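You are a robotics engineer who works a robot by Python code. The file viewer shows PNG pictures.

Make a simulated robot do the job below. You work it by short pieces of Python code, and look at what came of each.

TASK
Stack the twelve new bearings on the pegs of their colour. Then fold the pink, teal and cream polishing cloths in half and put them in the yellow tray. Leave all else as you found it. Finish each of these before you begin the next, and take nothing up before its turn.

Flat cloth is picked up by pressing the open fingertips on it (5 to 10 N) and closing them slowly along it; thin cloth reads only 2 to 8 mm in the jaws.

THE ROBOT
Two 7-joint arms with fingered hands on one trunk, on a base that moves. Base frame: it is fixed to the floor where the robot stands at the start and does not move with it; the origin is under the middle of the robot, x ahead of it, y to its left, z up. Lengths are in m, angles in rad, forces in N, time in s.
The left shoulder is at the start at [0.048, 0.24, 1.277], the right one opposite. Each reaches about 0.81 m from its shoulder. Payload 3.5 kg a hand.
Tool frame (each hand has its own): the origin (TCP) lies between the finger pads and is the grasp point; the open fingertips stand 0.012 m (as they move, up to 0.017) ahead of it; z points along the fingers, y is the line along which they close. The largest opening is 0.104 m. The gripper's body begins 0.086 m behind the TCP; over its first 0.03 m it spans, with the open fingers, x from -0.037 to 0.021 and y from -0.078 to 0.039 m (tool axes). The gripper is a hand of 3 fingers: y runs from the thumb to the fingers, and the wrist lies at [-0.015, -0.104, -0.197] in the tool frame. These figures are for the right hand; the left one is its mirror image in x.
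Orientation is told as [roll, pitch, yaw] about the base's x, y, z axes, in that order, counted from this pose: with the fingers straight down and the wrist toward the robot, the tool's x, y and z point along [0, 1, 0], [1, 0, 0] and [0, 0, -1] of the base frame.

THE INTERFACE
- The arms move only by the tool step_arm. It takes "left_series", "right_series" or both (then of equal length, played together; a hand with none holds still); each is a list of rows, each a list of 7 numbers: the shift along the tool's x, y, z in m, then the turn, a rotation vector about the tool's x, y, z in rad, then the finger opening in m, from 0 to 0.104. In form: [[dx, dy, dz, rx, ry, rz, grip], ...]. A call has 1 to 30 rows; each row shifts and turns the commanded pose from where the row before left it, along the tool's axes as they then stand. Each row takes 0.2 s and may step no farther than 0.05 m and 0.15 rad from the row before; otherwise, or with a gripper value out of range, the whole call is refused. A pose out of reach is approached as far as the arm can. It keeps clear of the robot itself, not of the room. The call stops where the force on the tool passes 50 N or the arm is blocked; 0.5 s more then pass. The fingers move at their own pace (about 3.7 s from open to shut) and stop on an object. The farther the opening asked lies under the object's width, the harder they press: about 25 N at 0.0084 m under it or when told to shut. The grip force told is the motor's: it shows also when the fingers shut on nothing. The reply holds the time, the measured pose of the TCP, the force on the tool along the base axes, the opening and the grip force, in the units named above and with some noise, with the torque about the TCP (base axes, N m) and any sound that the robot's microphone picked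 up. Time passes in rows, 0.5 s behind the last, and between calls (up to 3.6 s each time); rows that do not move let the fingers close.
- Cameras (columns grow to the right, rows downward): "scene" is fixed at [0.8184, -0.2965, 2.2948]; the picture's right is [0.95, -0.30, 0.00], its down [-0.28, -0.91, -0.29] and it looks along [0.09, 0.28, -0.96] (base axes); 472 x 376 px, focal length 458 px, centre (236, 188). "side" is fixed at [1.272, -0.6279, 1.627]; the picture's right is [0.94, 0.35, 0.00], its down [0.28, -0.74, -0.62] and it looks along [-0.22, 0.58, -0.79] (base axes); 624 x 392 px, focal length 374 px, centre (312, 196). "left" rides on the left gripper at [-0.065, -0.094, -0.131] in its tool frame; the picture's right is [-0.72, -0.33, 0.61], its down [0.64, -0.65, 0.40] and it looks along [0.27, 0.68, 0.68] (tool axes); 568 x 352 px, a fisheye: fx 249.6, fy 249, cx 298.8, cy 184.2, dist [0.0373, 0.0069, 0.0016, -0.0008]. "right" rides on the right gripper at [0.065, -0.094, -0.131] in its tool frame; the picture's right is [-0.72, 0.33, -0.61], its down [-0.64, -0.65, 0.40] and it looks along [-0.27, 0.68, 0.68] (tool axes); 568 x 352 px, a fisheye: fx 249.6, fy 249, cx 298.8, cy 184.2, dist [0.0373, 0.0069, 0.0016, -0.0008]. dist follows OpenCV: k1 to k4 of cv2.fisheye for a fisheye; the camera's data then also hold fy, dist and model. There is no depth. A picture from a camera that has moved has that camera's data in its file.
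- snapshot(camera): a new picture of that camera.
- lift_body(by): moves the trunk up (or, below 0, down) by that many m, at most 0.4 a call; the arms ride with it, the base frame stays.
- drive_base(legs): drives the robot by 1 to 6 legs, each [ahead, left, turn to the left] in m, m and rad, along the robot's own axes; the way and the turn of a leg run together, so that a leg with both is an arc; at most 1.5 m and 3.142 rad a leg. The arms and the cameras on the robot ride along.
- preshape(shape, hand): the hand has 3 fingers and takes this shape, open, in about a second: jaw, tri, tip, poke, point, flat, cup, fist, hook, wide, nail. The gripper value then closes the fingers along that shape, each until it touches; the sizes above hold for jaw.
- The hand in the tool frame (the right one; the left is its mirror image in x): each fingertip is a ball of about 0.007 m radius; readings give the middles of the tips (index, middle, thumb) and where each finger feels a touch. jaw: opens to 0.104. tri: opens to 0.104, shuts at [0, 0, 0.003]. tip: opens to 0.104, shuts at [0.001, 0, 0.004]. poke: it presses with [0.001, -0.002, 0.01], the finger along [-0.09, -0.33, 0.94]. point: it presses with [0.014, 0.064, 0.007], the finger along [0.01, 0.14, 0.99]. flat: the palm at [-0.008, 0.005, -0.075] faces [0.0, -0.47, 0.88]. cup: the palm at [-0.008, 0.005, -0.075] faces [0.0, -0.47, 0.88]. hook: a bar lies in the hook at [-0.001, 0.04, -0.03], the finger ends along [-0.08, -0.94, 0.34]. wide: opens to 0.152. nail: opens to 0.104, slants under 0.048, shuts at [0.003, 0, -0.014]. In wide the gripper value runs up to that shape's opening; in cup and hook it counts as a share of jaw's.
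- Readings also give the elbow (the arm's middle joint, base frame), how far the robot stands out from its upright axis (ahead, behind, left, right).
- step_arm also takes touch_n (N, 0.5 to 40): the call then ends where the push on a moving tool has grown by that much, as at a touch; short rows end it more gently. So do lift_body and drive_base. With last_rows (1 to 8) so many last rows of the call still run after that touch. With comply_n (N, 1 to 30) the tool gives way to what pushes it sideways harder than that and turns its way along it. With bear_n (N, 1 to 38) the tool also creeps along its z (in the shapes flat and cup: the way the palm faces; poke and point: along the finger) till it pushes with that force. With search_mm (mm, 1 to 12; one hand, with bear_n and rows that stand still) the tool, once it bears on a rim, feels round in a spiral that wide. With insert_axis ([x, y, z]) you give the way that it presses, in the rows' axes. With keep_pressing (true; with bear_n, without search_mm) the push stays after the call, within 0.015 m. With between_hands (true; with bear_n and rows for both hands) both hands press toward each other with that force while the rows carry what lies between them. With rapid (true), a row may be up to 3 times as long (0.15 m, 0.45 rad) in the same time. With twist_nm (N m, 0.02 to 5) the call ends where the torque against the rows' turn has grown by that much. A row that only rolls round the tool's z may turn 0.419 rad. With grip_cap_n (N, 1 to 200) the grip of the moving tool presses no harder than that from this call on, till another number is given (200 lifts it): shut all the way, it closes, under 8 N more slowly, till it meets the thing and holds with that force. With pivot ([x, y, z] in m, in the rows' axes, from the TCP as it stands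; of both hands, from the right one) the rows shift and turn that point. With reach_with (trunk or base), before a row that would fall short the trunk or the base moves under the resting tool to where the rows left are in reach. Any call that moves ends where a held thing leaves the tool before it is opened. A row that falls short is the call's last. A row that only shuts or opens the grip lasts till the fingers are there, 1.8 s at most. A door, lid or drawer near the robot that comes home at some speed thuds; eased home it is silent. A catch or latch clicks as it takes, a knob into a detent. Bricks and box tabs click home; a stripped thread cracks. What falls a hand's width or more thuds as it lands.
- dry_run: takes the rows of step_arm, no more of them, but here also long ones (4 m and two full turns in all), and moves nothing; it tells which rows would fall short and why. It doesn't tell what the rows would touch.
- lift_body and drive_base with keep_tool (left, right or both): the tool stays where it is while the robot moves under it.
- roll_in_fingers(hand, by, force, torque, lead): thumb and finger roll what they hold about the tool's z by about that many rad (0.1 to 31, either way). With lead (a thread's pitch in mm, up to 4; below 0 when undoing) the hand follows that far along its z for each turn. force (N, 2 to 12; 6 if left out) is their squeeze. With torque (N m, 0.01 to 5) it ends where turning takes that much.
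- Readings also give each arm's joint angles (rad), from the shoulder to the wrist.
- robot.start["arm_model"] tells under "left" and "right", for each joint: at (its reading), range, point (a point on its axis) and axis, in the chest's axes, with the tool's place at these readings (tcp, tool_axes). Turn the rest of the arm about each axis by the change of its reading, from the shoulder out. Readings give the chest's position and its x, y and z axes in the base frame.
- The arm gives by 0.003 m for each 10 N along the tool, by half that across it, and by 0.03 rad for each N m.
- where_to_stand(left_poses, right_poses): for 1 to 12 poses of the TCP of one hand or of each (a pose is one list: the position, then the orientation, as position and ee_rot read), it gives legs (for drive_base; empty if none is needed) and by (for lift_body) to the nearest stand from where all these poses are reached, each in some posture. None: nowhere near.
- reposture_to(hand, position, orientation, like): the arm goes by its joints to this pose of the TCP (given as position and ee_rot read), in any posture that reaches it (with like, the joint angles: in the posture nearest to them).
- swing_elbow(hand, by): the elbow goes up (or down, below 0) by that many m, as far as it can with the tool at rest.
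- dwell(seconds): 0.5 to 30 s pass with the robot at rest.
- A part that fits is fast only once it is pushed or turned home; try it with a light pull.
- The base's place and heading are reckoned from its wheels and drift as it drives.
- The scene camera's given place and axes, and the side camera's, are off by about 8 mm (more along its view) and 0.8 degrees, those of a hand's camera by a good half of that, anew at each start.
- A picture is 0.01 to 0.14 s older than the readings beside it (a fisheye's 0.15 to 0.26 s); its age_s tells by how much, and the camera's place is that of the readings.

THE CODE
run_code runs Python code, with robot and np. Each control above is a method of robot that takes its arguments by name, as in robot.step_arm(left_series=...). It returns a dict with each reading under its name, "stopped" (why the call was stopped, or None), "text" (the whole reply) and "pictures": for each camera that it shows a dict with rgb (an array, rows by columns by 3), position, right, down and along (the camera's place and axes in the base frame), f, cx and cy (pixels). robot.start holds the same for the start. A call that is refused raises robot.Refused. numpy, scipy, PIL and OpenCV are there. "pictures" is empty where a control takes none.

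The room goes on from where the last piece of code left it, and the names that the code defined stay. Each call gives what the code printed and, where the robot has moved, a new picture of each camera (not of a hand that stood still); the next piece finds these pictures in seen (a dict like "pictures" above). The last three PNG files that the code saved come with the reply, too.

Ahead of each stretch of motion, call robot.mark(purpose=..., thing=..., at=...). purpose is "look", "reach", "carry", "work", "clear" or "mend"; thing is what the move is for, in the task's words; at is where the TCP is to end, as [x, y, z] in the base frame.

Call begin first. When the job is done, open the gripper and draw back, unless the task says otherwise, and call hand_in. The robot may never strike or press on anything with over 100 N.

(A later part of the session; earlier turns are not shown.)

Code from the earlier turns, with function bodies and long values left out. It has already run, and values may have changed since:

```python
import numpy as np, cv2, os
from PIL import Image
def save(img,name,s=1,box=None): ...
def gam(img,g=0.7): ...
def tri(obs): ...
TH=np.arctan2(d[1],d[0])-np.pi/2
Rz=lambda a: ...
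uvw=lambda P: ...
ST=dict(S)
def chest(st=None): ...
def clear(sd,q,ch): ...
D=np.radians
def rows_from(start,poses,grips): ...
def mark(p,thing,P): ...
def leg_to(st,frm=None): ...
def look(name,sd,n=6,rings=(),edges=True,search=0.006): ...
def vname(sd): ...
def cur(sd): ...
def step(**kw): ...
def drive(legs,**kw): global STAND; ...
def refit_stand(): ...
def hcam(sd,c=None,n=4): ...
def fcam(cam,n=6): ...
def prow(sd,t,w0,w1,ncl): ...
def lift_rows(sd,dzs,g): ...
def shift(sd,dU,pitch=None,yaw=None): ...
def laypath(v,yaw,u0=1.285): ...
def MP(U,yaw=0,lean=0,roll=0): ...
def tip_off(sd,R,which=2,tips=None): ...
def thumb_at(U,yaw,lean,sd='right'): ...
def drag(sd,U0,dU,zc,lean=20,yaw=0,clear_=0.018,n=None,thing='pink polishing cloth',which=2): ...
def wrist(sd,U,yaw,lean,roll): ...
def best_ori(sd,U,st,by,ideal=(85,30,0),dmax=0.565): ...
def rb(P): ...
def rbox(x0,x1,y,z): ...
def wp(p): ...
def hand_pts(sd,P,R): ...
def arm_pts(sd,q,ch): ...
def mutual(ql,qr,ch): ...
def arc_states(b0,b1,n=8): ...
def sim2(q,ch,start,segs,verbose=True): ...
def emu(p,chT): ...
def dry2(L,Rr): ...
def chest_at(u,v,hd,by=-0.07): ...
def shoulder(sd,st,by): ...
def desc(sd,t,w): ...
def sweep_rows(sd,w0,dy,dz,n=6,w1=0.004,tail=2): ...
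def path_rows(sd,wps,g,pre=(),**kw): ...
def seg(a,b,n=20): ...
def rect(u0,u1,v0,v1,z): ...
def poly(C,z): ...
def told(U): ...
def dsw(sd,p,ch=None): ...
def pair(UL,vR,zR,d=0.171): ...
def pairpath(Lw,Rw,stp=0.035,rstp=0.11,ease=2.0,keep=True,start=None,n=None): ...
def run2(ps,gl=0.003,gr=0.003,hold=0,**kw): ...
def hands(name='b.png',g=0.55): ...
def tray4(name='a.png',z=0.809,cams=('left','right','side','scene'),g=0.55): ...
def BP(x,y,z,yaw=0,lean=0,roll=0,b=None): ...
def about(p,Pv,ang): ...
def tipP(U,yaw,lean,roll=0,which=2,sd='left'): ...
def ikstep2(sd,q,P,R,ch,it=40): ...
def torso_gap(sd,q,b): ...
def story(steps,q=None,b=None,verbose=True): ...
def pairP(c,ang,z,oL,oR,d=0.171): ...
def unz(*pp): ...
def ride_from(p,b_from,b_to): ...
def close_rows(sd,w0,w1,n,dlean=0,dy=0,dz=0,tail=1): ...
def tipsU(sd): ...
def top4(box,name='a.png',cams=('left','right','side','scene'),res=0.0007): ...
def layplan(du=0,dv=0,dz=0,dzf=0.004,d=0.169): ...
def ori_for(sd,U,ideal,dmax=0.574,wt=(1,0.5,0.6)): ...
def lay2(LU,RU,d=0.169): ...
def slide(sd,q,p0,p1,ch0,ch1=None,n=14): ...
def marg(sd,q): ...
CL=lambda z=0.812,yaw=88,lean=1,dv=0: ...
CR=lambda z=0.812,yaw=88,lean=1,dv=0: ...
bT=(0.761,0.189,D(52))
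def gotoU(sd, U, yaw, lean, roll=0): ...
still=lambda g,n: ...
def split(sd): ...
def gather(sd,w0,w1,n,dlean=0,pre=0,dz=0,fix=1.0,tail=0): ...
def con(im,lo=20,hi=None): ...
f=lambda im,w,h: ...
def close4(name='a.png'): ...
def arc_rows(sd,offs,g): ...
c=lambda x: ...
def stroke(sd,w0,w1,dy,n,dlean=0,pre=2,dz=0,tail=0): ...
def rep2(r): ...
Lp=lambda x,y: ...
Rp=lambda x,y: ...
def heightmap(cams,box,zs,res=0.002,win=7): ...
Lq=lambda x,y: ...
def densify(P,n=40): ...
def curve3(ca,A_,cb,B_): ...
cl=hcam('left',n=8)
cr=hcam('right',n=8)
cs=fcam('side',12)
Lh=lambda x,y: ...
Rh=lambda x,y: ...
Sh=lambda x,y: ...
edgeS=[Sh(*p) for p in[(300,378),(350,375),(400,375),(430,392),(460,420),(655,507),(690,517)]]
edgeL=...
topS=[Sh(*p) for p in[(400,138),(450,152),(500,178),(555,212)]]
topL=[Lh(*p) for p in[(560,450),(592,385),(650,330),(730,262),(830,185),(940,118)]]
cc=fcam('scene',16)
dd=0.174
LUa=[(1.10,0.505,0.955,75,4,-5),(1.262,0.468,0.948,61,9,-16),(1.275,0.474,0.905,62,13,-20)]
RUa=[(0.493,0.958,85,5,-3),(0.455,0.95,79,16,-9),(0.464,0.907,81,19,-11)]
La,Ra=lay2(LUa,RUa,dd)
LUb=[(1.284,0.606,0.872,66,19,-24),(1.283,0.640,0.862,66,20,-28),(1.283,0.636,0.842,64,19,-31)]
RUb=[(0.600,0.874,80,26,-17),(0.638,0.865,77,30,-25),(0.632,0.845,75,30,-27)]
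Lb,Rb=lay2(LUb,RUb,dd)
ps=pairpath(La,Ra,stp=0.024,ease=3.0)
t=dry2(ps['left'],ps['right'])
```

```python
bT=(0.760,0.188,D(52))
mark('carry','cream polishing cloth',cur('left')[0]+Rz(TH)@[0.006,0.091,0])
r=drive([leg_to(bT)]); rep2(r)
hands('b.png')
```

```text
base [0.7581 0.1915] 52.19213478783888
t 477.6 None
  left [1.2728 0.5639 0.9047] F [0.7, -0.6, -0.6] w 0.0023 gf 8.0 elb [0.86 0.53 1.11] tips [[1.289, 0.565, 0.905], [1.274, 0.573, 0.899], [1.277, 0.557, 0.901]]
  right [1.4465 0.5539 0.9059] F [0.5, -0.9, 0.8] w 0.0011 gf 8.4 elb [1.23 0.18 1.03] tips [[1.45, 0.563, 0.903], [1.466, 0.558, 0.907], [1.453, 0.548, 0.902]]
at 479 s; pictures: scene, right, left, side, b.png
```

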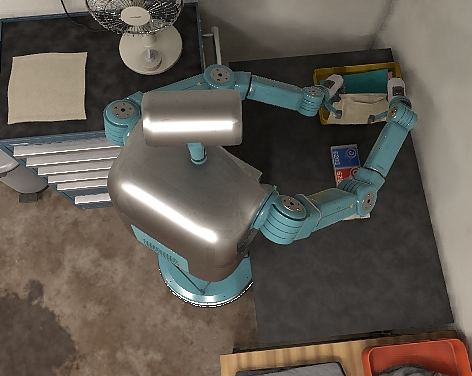

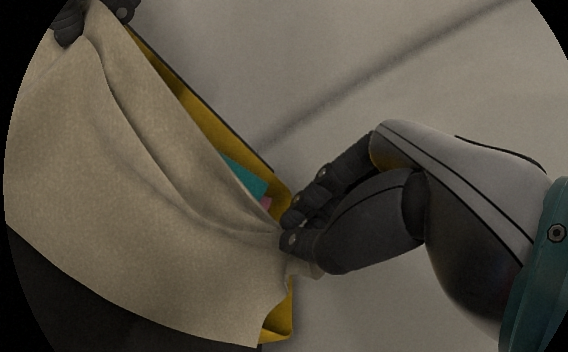

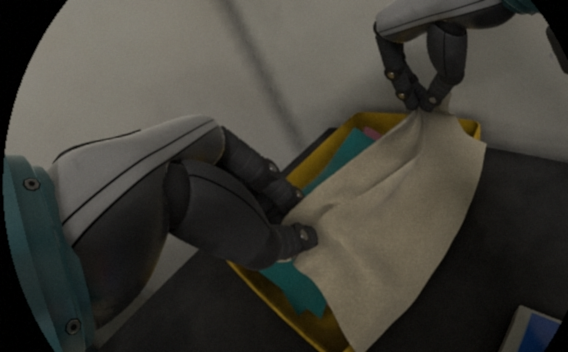

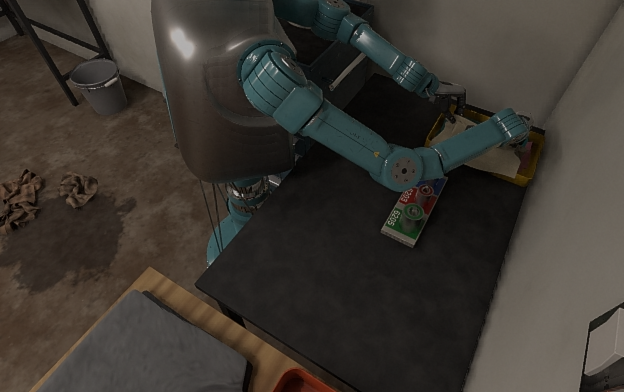

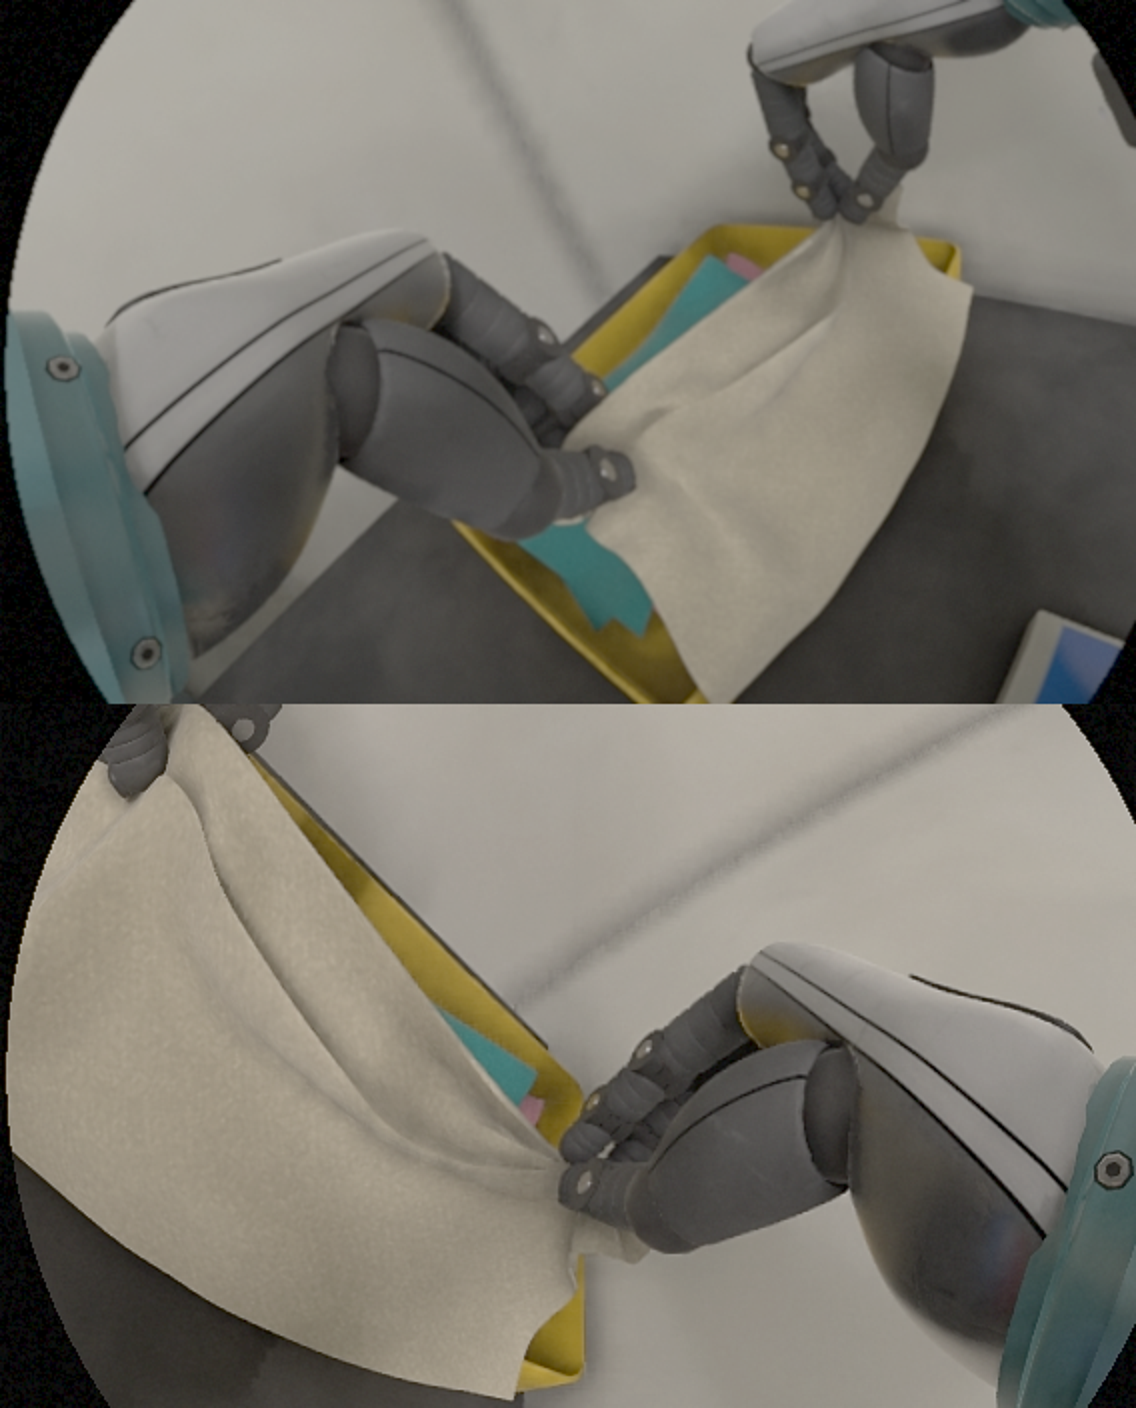

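```python
for sd in('left','right'): look(vname(sd),sd)
refit_stand(); print(tipsU('left'),tipsU('right'))
LUb=[(1.280,0.588,0.876,65,17,-22),(1.281,0.615,0.864,66,19,-25),(1.280,0.642,0.858,66,20,-28)]
RUb=[(0.581,0.877,81,24,-14),(0.611,0.866,79,27,-19),(0.640,0.860,77,30,-26)]
Lb,Rb=lay2(LUb,RUb,dd)
print([round(float(dsw('left',p)),3) for p in Lb],[round(float(dsw('right',p)),3) for p in Rb])
q,w=story([('go',(Lb,Rb))])
ps=pairpath(Lb,Rb,stp=0.014,rstp=0.06,ease=2.0); t=dry2(ps['left'],ps['right']); print(len(ps['left']),t[:3])
if t[0]=='every row is in reach':
    mark('carry','cream polishing cloth',Lb[-1][0])
    a={sd+'_series':rows_from(cur(sd),ps[sd],[0.0]*len(ps[sd])) for sd in ps}
    r=step(**a); rep2(r)
    hands('b.png'); tray4()
```

```text
edges 5
 edges 0
 stand [ 0.008  -0.0028 -0.0011]
[[1.291, 0.564, 0.905], [1.276, 0.573, 0.899], [1.279, 0.556, 0.901]] [[1.452, 0.562, 0.903], [1.468, 0.557, 0.907], [1.455, 0.547, 0.902]]
[0.56, 0.567, 0.571] [0.545, 0.556, 0.569]
go cab/fan/wall/mutual/torso [0.039 0.11  0.08  0.047 0.067] err 0.0001 
   L [1.27 0.64 0.86] elb [0.85 0.52 1.08] [ 1.26 -0.29 -1.71  0.56  0.09 -0.67  2.08] 
   R [1.45 0.64 0.86] elb [1.17 0.26 1.03] [ 0.98  0.15 -0.27  0.62  0.4  -0.2  -0.52]
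10 ['every row is in reach']
t 481.9 None
  left [1.271  0.6434 0.8576] F [1.1, -1.5, -0.7] w 0.0023 gf 8.0 elb [0.85 0.52 1.08] tips [[1.289, 0.643, 0.859], [1.275, 0.652, 0.852], [1.278, 0.636, 0.853]]
  right [1.4456 0.6409 0.8606] F [0.2, -1.4, 1.3] w 0.0011 gf 8.2 elb [1.17 0.26 1.03] tips [[1.454, 0.649, 0.858], [1.467, 0.641, 0.866], [1.455, 0.634, 0.857]]
at 482 s; pictures: scene, right, left, side, b.png, a.png
```

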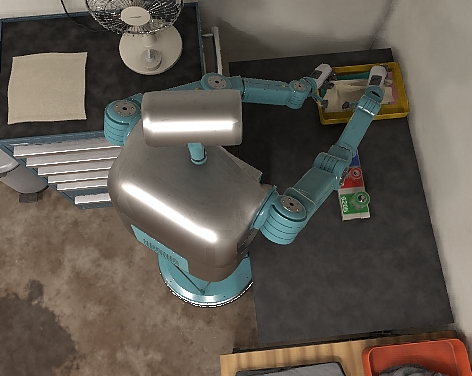

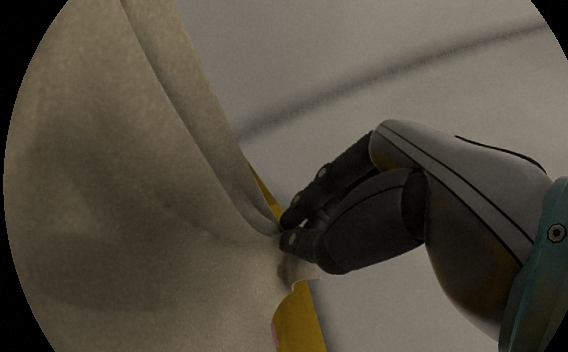

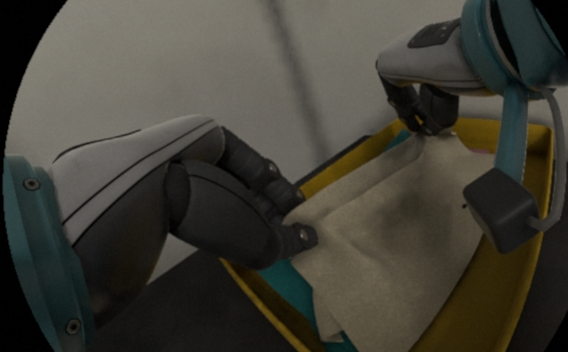

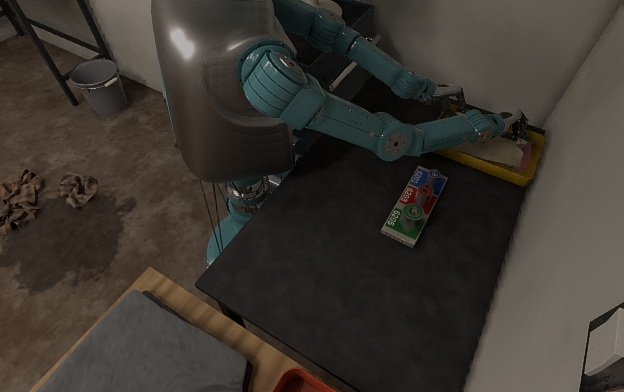

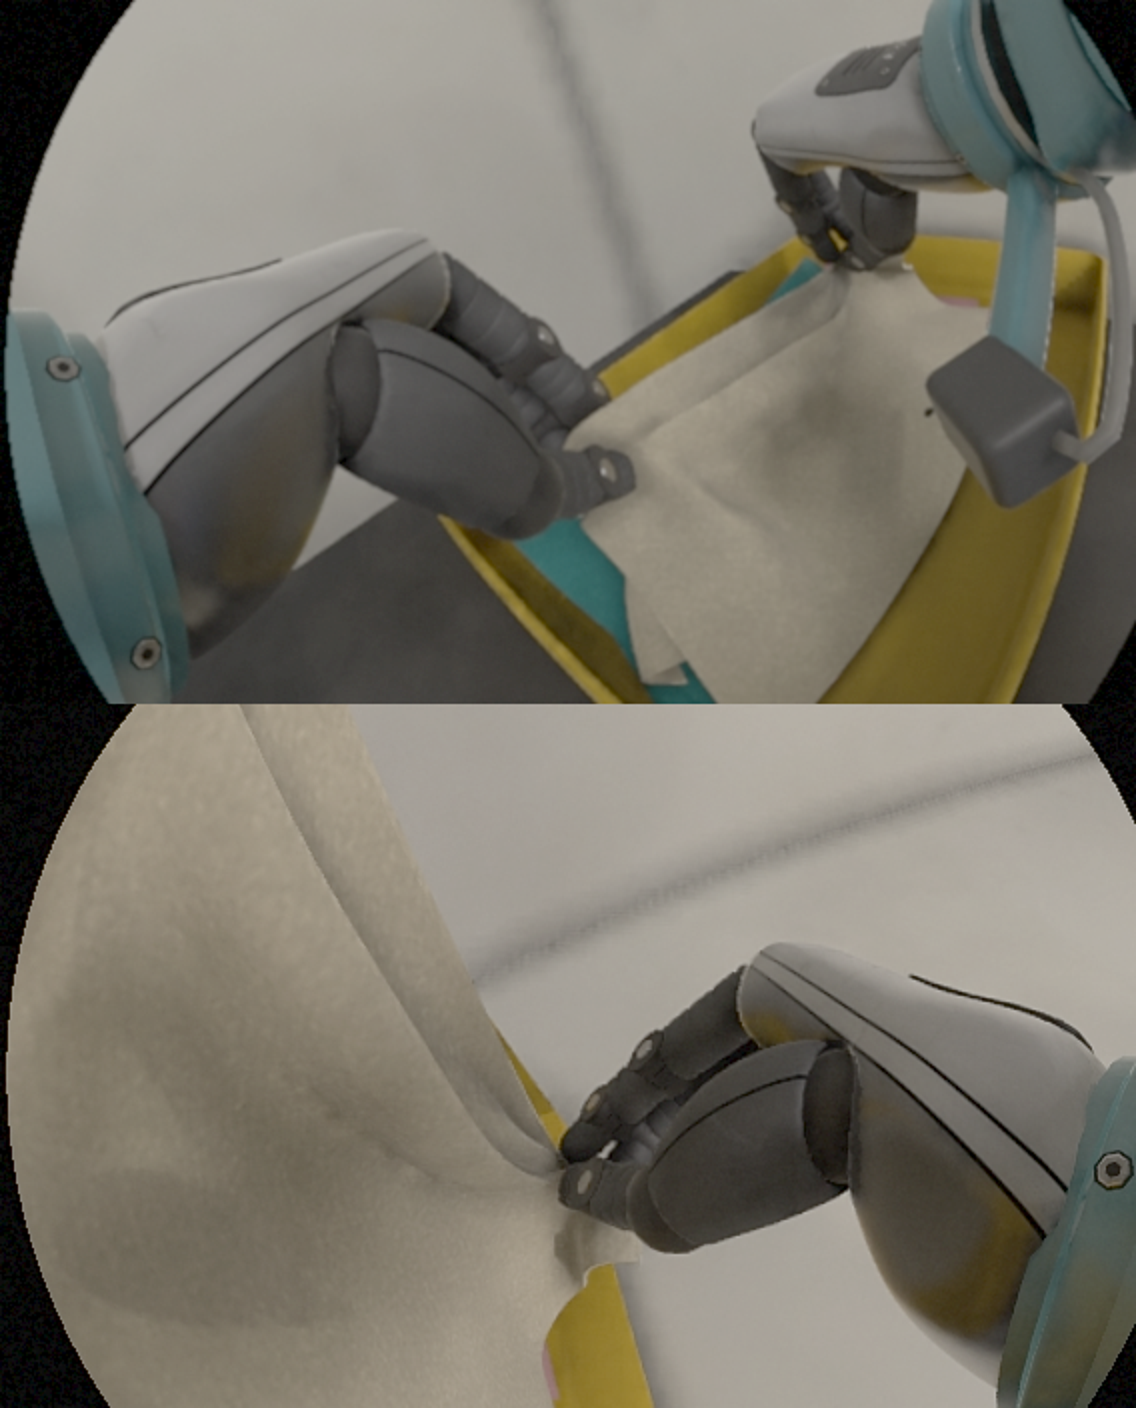

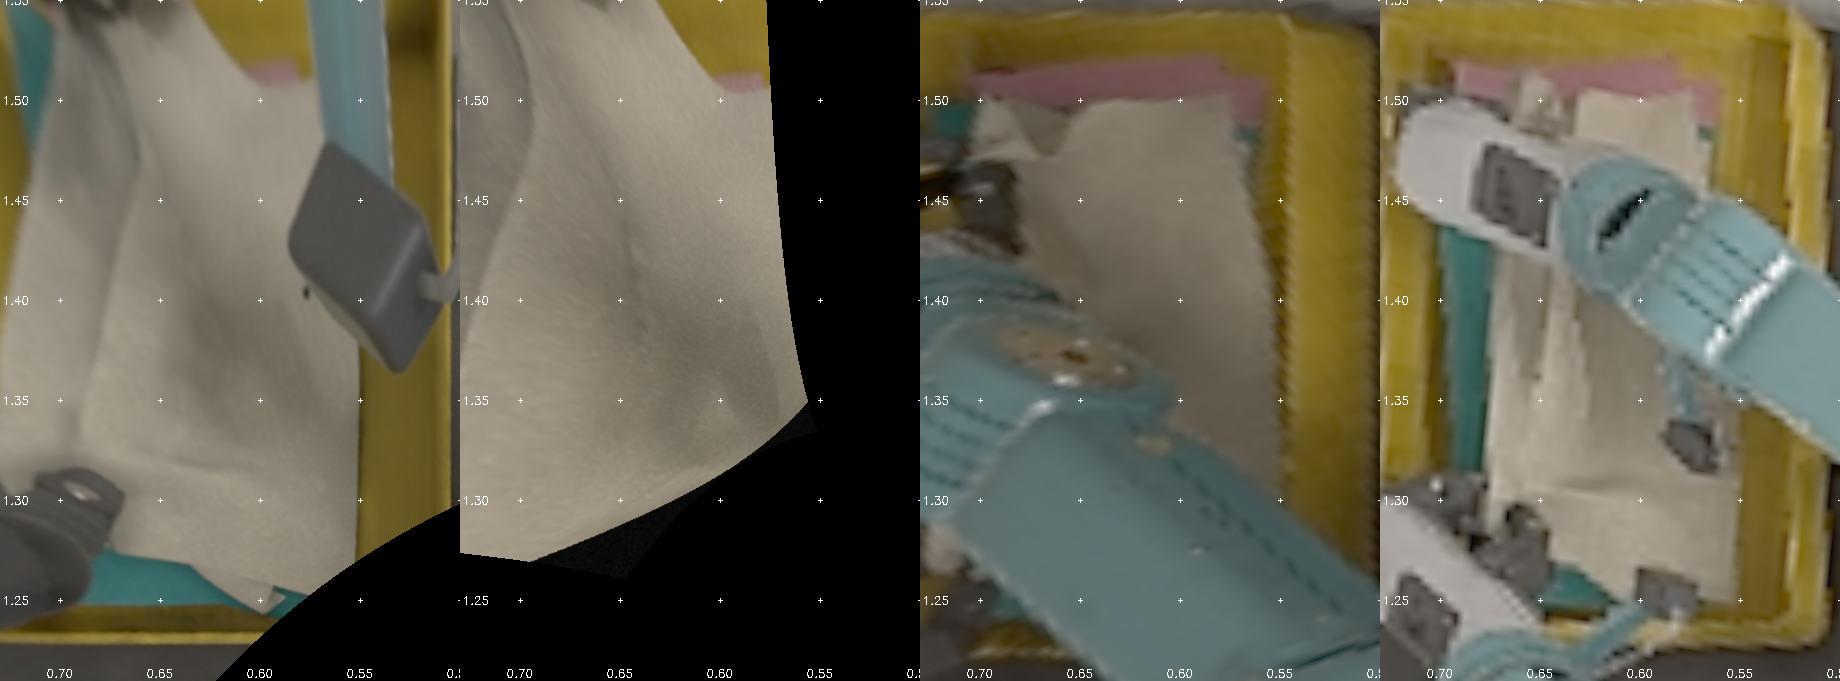

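```python
for UL,vR in(([1.274,0.660,0.838],0.648),([1.270,0.670,0.838],0.652),([1.266,0.675,0.838],0.655)):
    UR=pair(UL,vR,0.842,0.176)
    print(UL,ori_for('left',UL,(75,20,-15),0.576),np.round(UR,3),ori_for('right',UR,(82,25,-15),0.575))
cs=fcam('side',16); cc=fcam('scene',16); cl=hcam('left',n=12)
Image.fromarray(np.concatenate([f(con(cs['f32'][110:190,440:560],5),960,640),f(con(cl['f32'][240:352,260:428],5),960,640)],1)).save('a.png')
```

```text
[1.274, 0.66, 0.838] (array([ 68.,  20., -35.]), 0.5762) [1.45  0.648 0.842] (array([ 77.,  30., -30.]), 0.5791)
[1.27, 0.67, 0.838] (array([ 68.,  20., -35.]), 0.5762) [1.445 0.652 0.842] (array([ 77.,  30., -30.]), 0.5793)
[1.266, 0.675, 0.838] (array([ 69.,  20., -32.]), 0.5761) [1.441 0.655 0.842] (array([ 77.,  31., -30.]), 0.5791)
at 482 s; pictures: a.png
```

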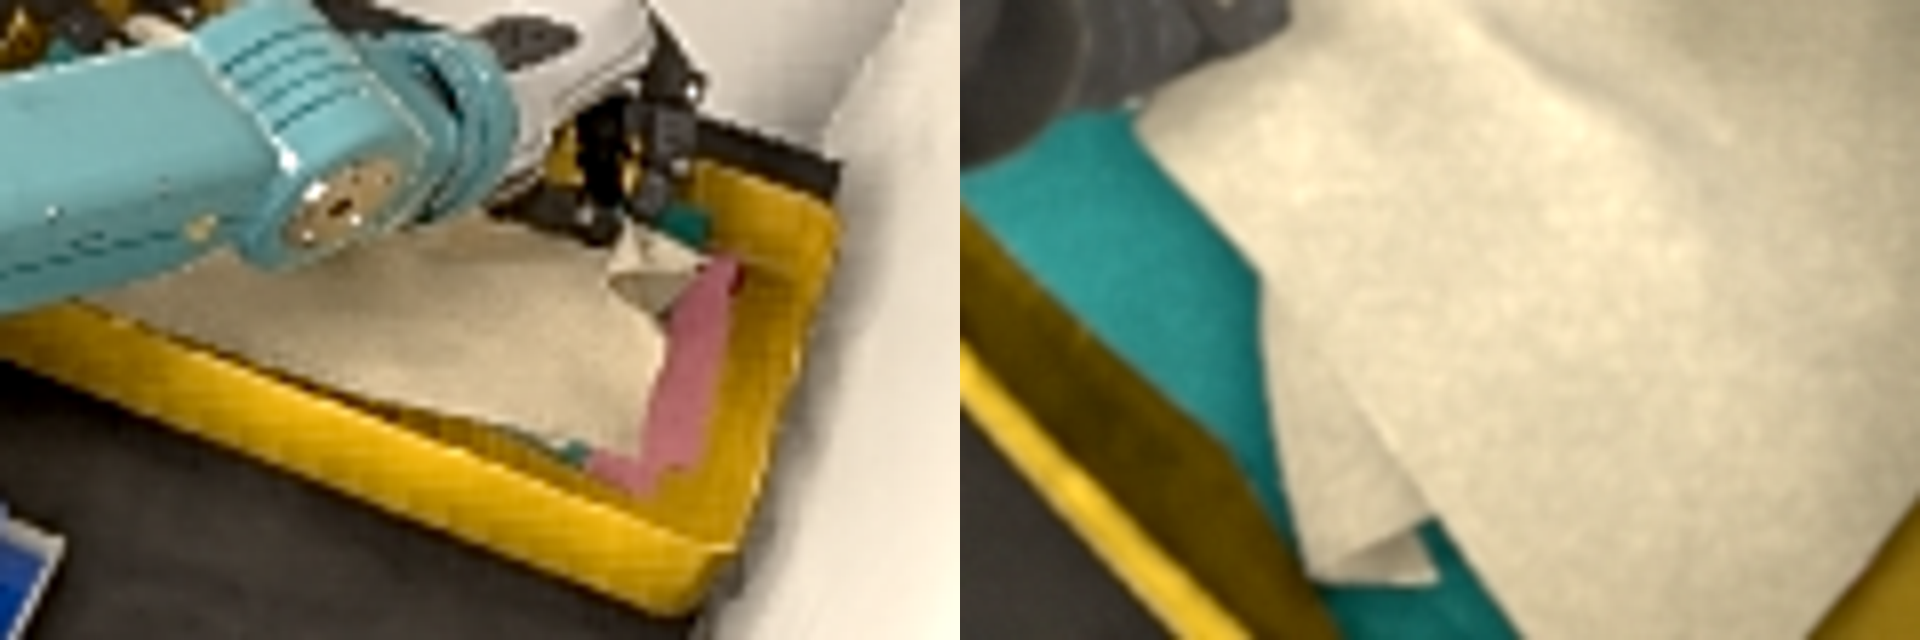

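```python
Lb,Rb=lay2([(1.277,0.645,0.842,66,20,-31),(1.272,0.658,0.838,67,20,-32),(1.267,0.673,0.838,68,20,-33)],[(0.638,0.848,76,30,-28),(0.643,0.844,76,30,-29),(0.648,0.844,76,30,-29)],0.175)
print([round(float(dsw('left',p)),3) for p in Lb],[round(float(dsw('right',p)),3) for p in Rb])
q,w=story([('go',(Lb,Rb))])
ps=pairpath(Lb,Rb,stp=0.007,rstp=0.05,ease=1.5); t=dry2(ps['left'],ps['right']); print(len(ps['left']),t[:3])
if t[0]=='every row is in reach':
    mark('carry','cream polishing cloth',Lb[-1][0])
    a={sd+'_series':rows_from(cur(sd),ps[sd],[0.0]*len(ps[sd])) for sd in ps}
    r=step(**a); rep2(r); print(clear('left',np.array(ST['left_joint angles']),chest()))
    hands('b.png'); tray4()
```

```text
[0.574, 0.575, 0.575] [0.571, 0.573, 0.573]
go cab/fan/wall/mutual/torso [0.021 0.097 0.085 0.048 0.061] err 0.0001 
   L [1.26 0.67 0.84] elb [0.84 0.52 1.07] [ 1.19 -0.25 -1.63  0.47 -0.11 -0.53  2.22] 
   R [1.43 0.65 0.84] elb [1.14 0.28 1.02] [ 0.96  0.02 -0.02  0.57  0.06 -0.14 -0.48]
9 ['every row is in reach']
t 484.1 None
  left [1.2581 0.6748 0.8385] F [1.9, -1.3, -0.9] w 0.0023 gf 7.6 elb [0.84 0.53 1.06] tips [[1.276, 0.675, 0.841], [1.262, 0.683, 0.832], [1.266, 0.667, 0.834]]
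  right [1.4311 0.6489 0.8439] F [0.6, -1.6, 1.3] w 0.0011 gf 8.8 elb [1.14 0.28 1.02] tips [[1.44, 0.657, 0.842], [1.452, 0.648, 0.85], [1.441, 0.642, 0.84]]
{'cab': 0.018, 'fan': 0.091, 'wall': 0.215, 'tab': -0.004}
at 484 s; pictures: scene, right, left, side, b.png, a.png
```

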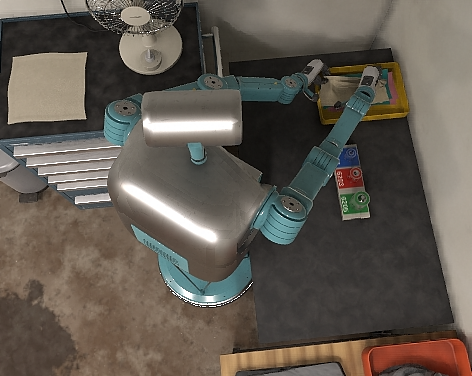

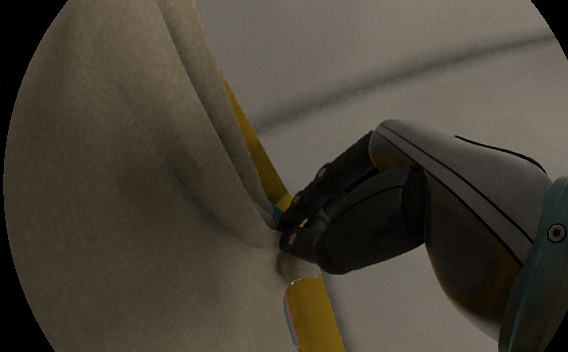

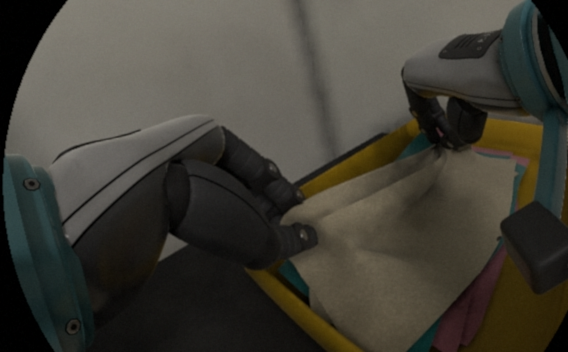

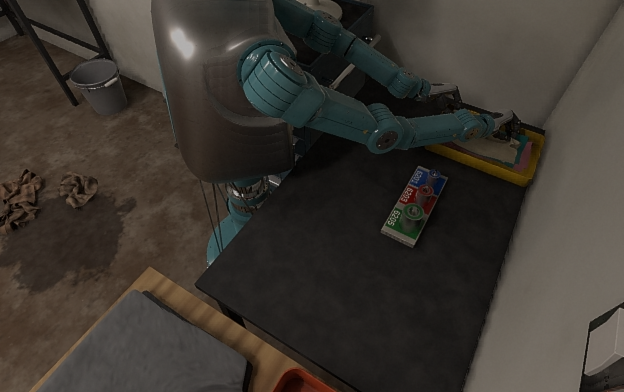

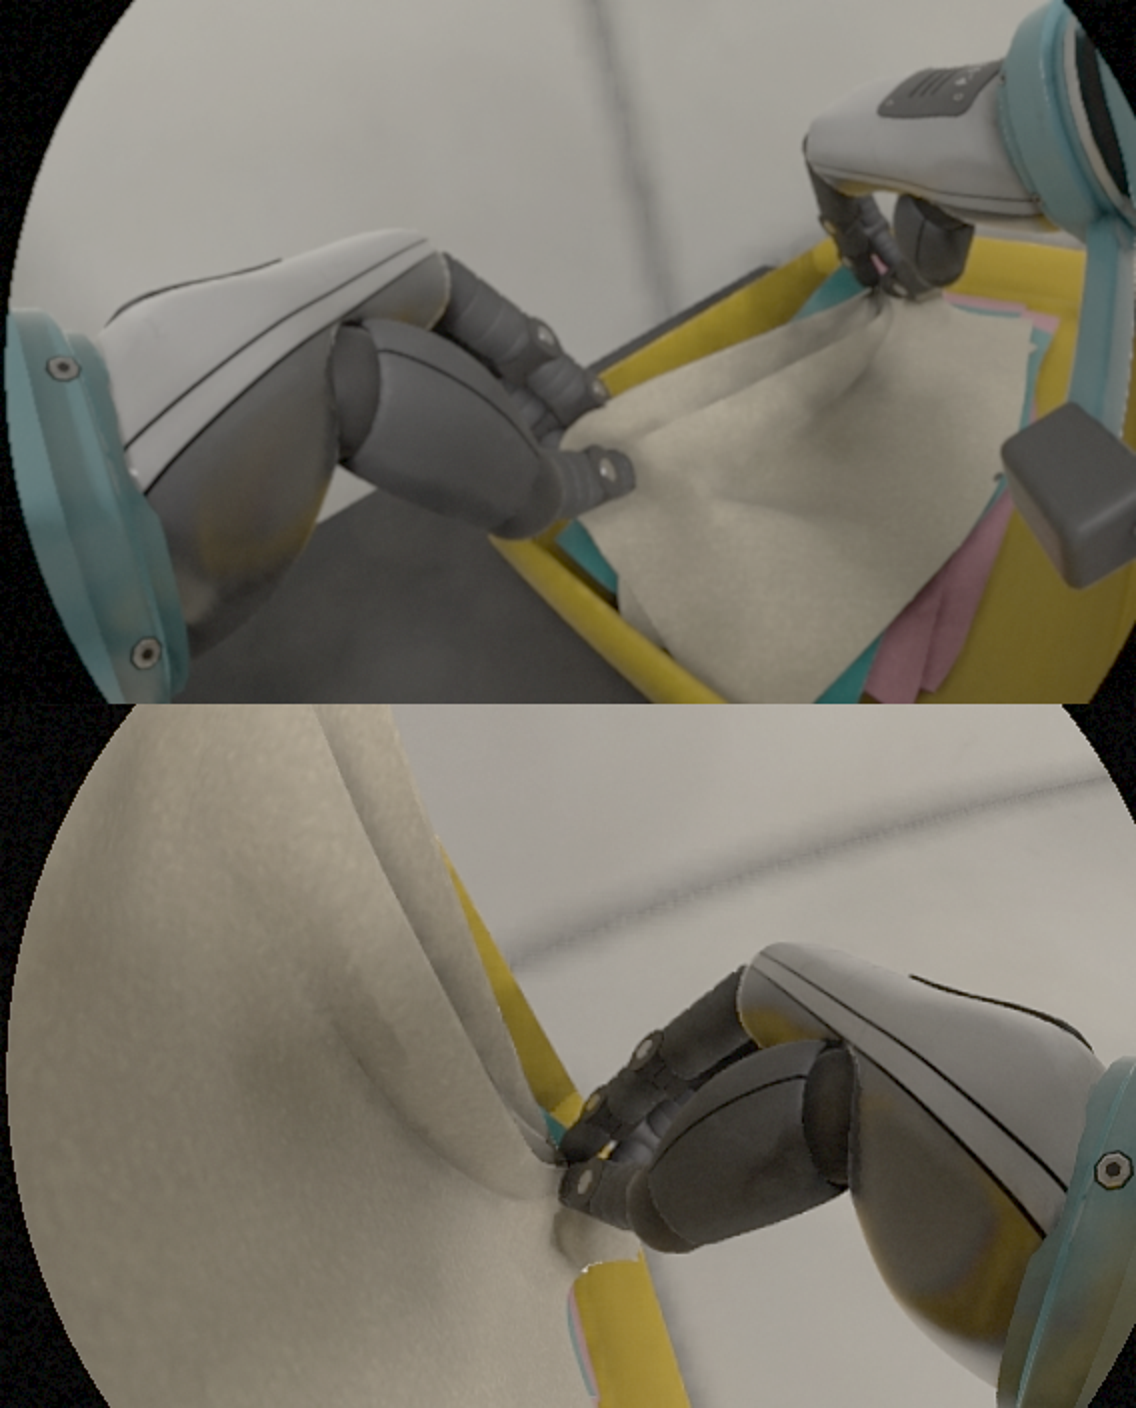

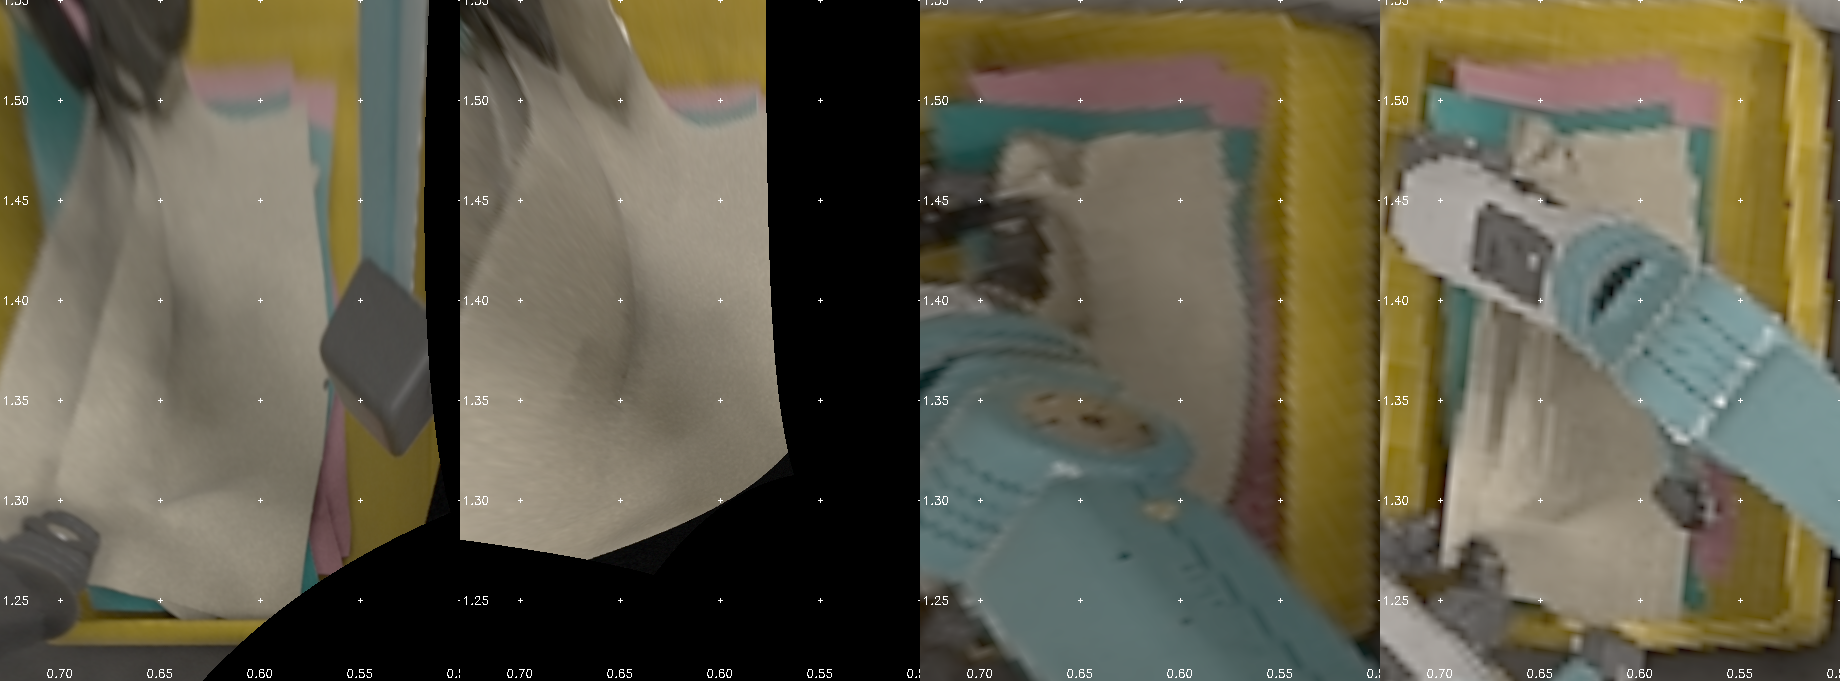

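```python
La,Ra=lay2([(1.267,0.680,0.847,68,20,-33)],[(0.657,0.854,76,30,-28)],0.175)
Lb,Rb=lay2([(1.274,0.678,0.895,64,18,-28)],[(0.664,0.90,75,29,-25)],0.175)
print([round(float(dsw(sd,p[0])),4) for sd,p in(('left',La),('right',Ra),('left',Lb),('right',Rb))])
p1=pairpath(La,Ra,keep=False,n=5,ease=1.0); p2=pairpath(Lb,Rb,keep=False,n=4,ease=1.5,start={'left':La[0],'right':Ra[0]})
ps={sd:p1[sd]+p2[sd] for sd in p1}
t=dry2(ps['left'],ps['right']); print(t[:3])
if t[0]=='every row is in reach':
    mark('clear','cream polishing cloth',Lb[0][0])
    r=step(**{sd+'_series':rows_from(cur(sd),ps[sd],[0.026]*len(ps[sd])) for sd in ps}); rep2(r)
```

```text
[0.5739, 0.575, 0.5639, 0.5681]
['every row is in reach']
t 486.6 None
  left [1.2648 0.6793 0.8949] F [0.6, -1.1, -1.1] w 0.0266 gf 0.1 elb [0.84 0.56 1.1 ] tips [[1.288, 0.692, 0.9], [1.276, 0.701, 0.893], [1.267, 0.661, 0.886]]
  right [1.4396 0.6659 0.9002] F [1.1, -1.2, 1.0] w 0.0255 gf 0.1 elb [1.15 0.29 1.04] tips [[1.45, 0.685, 0.905], [1.464, 0.678, 0.911], [1.445, 0.648, 0.887]]
at 487 s; pictures: scene, right, left, side
```

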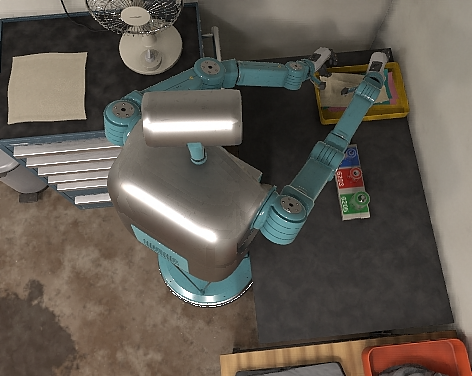

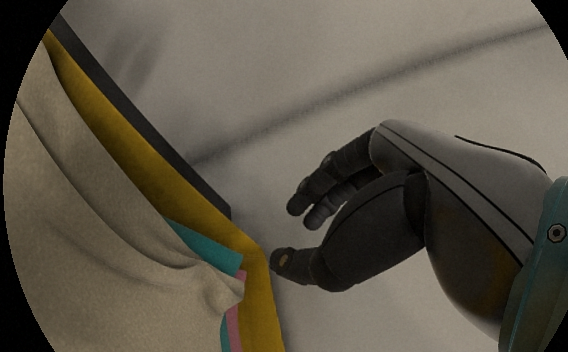

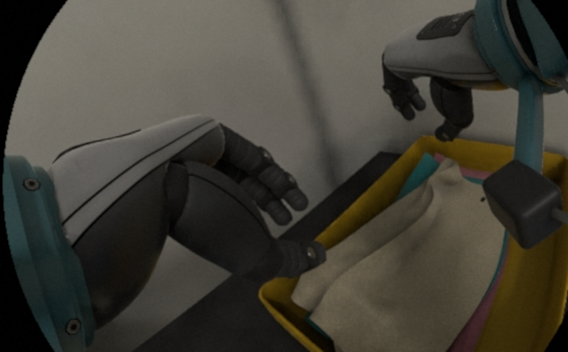

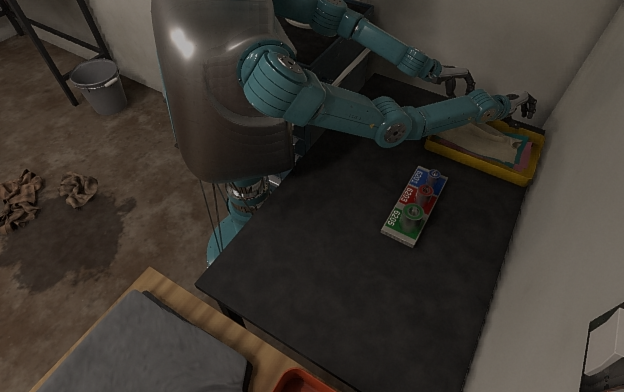

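```python
hands('b.png'); tray4()
```

```text
at 487 s; pictures: b.png, a.png
```

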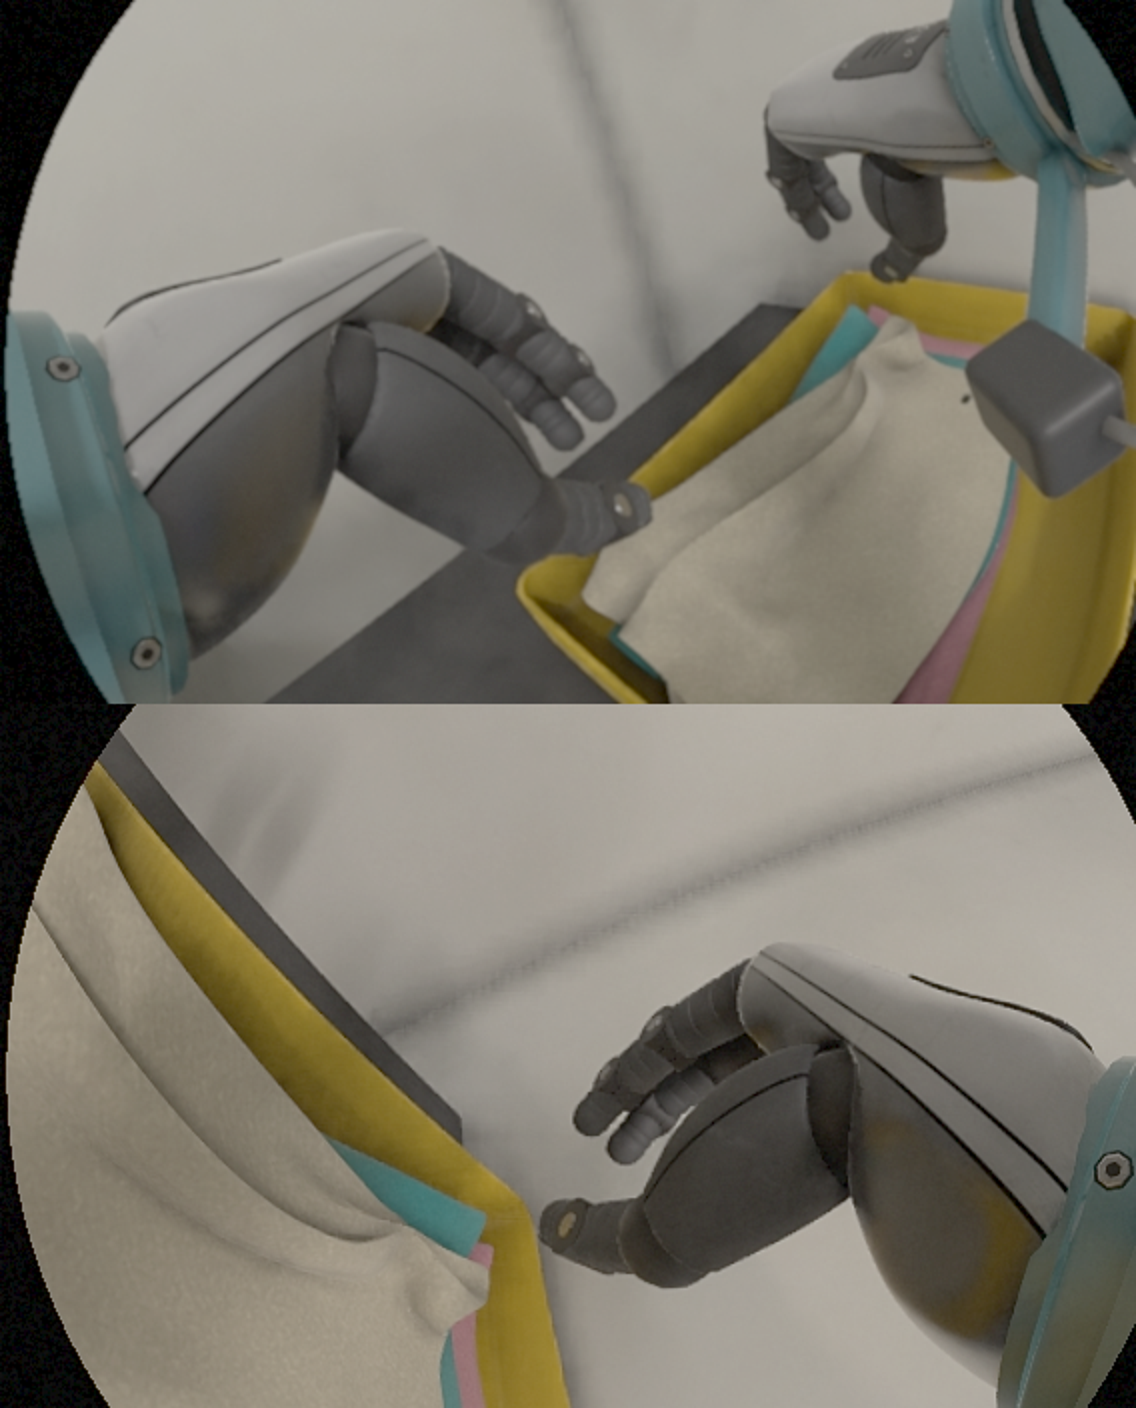

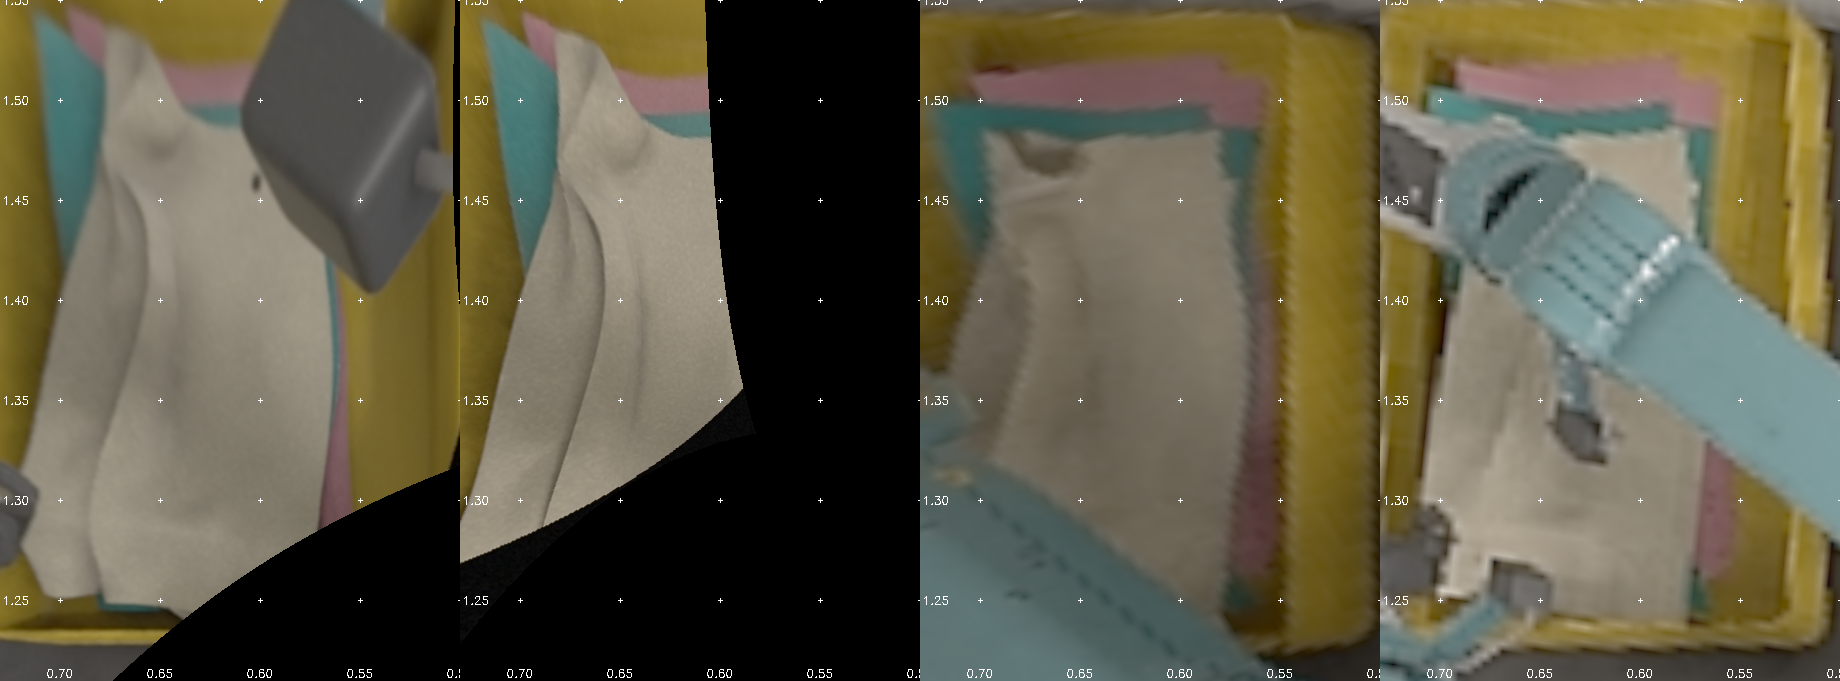

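```python
cl=hcam('left',n=16); cr=hcam('right',n=16); cs=fcam('side',20); cc=fcam('scene',16)
Image.fromarray(np.concatenate([f(con(cl['f32'][135:225,390:480],5),630,630),f(con(cr['f32'][235:335,170:270],5),630,630),f(con(cs['f32'][115:175,485:545],5),630,630)],1)).save('a.png')
```

```text
at 487 s; pictures: a.png
```

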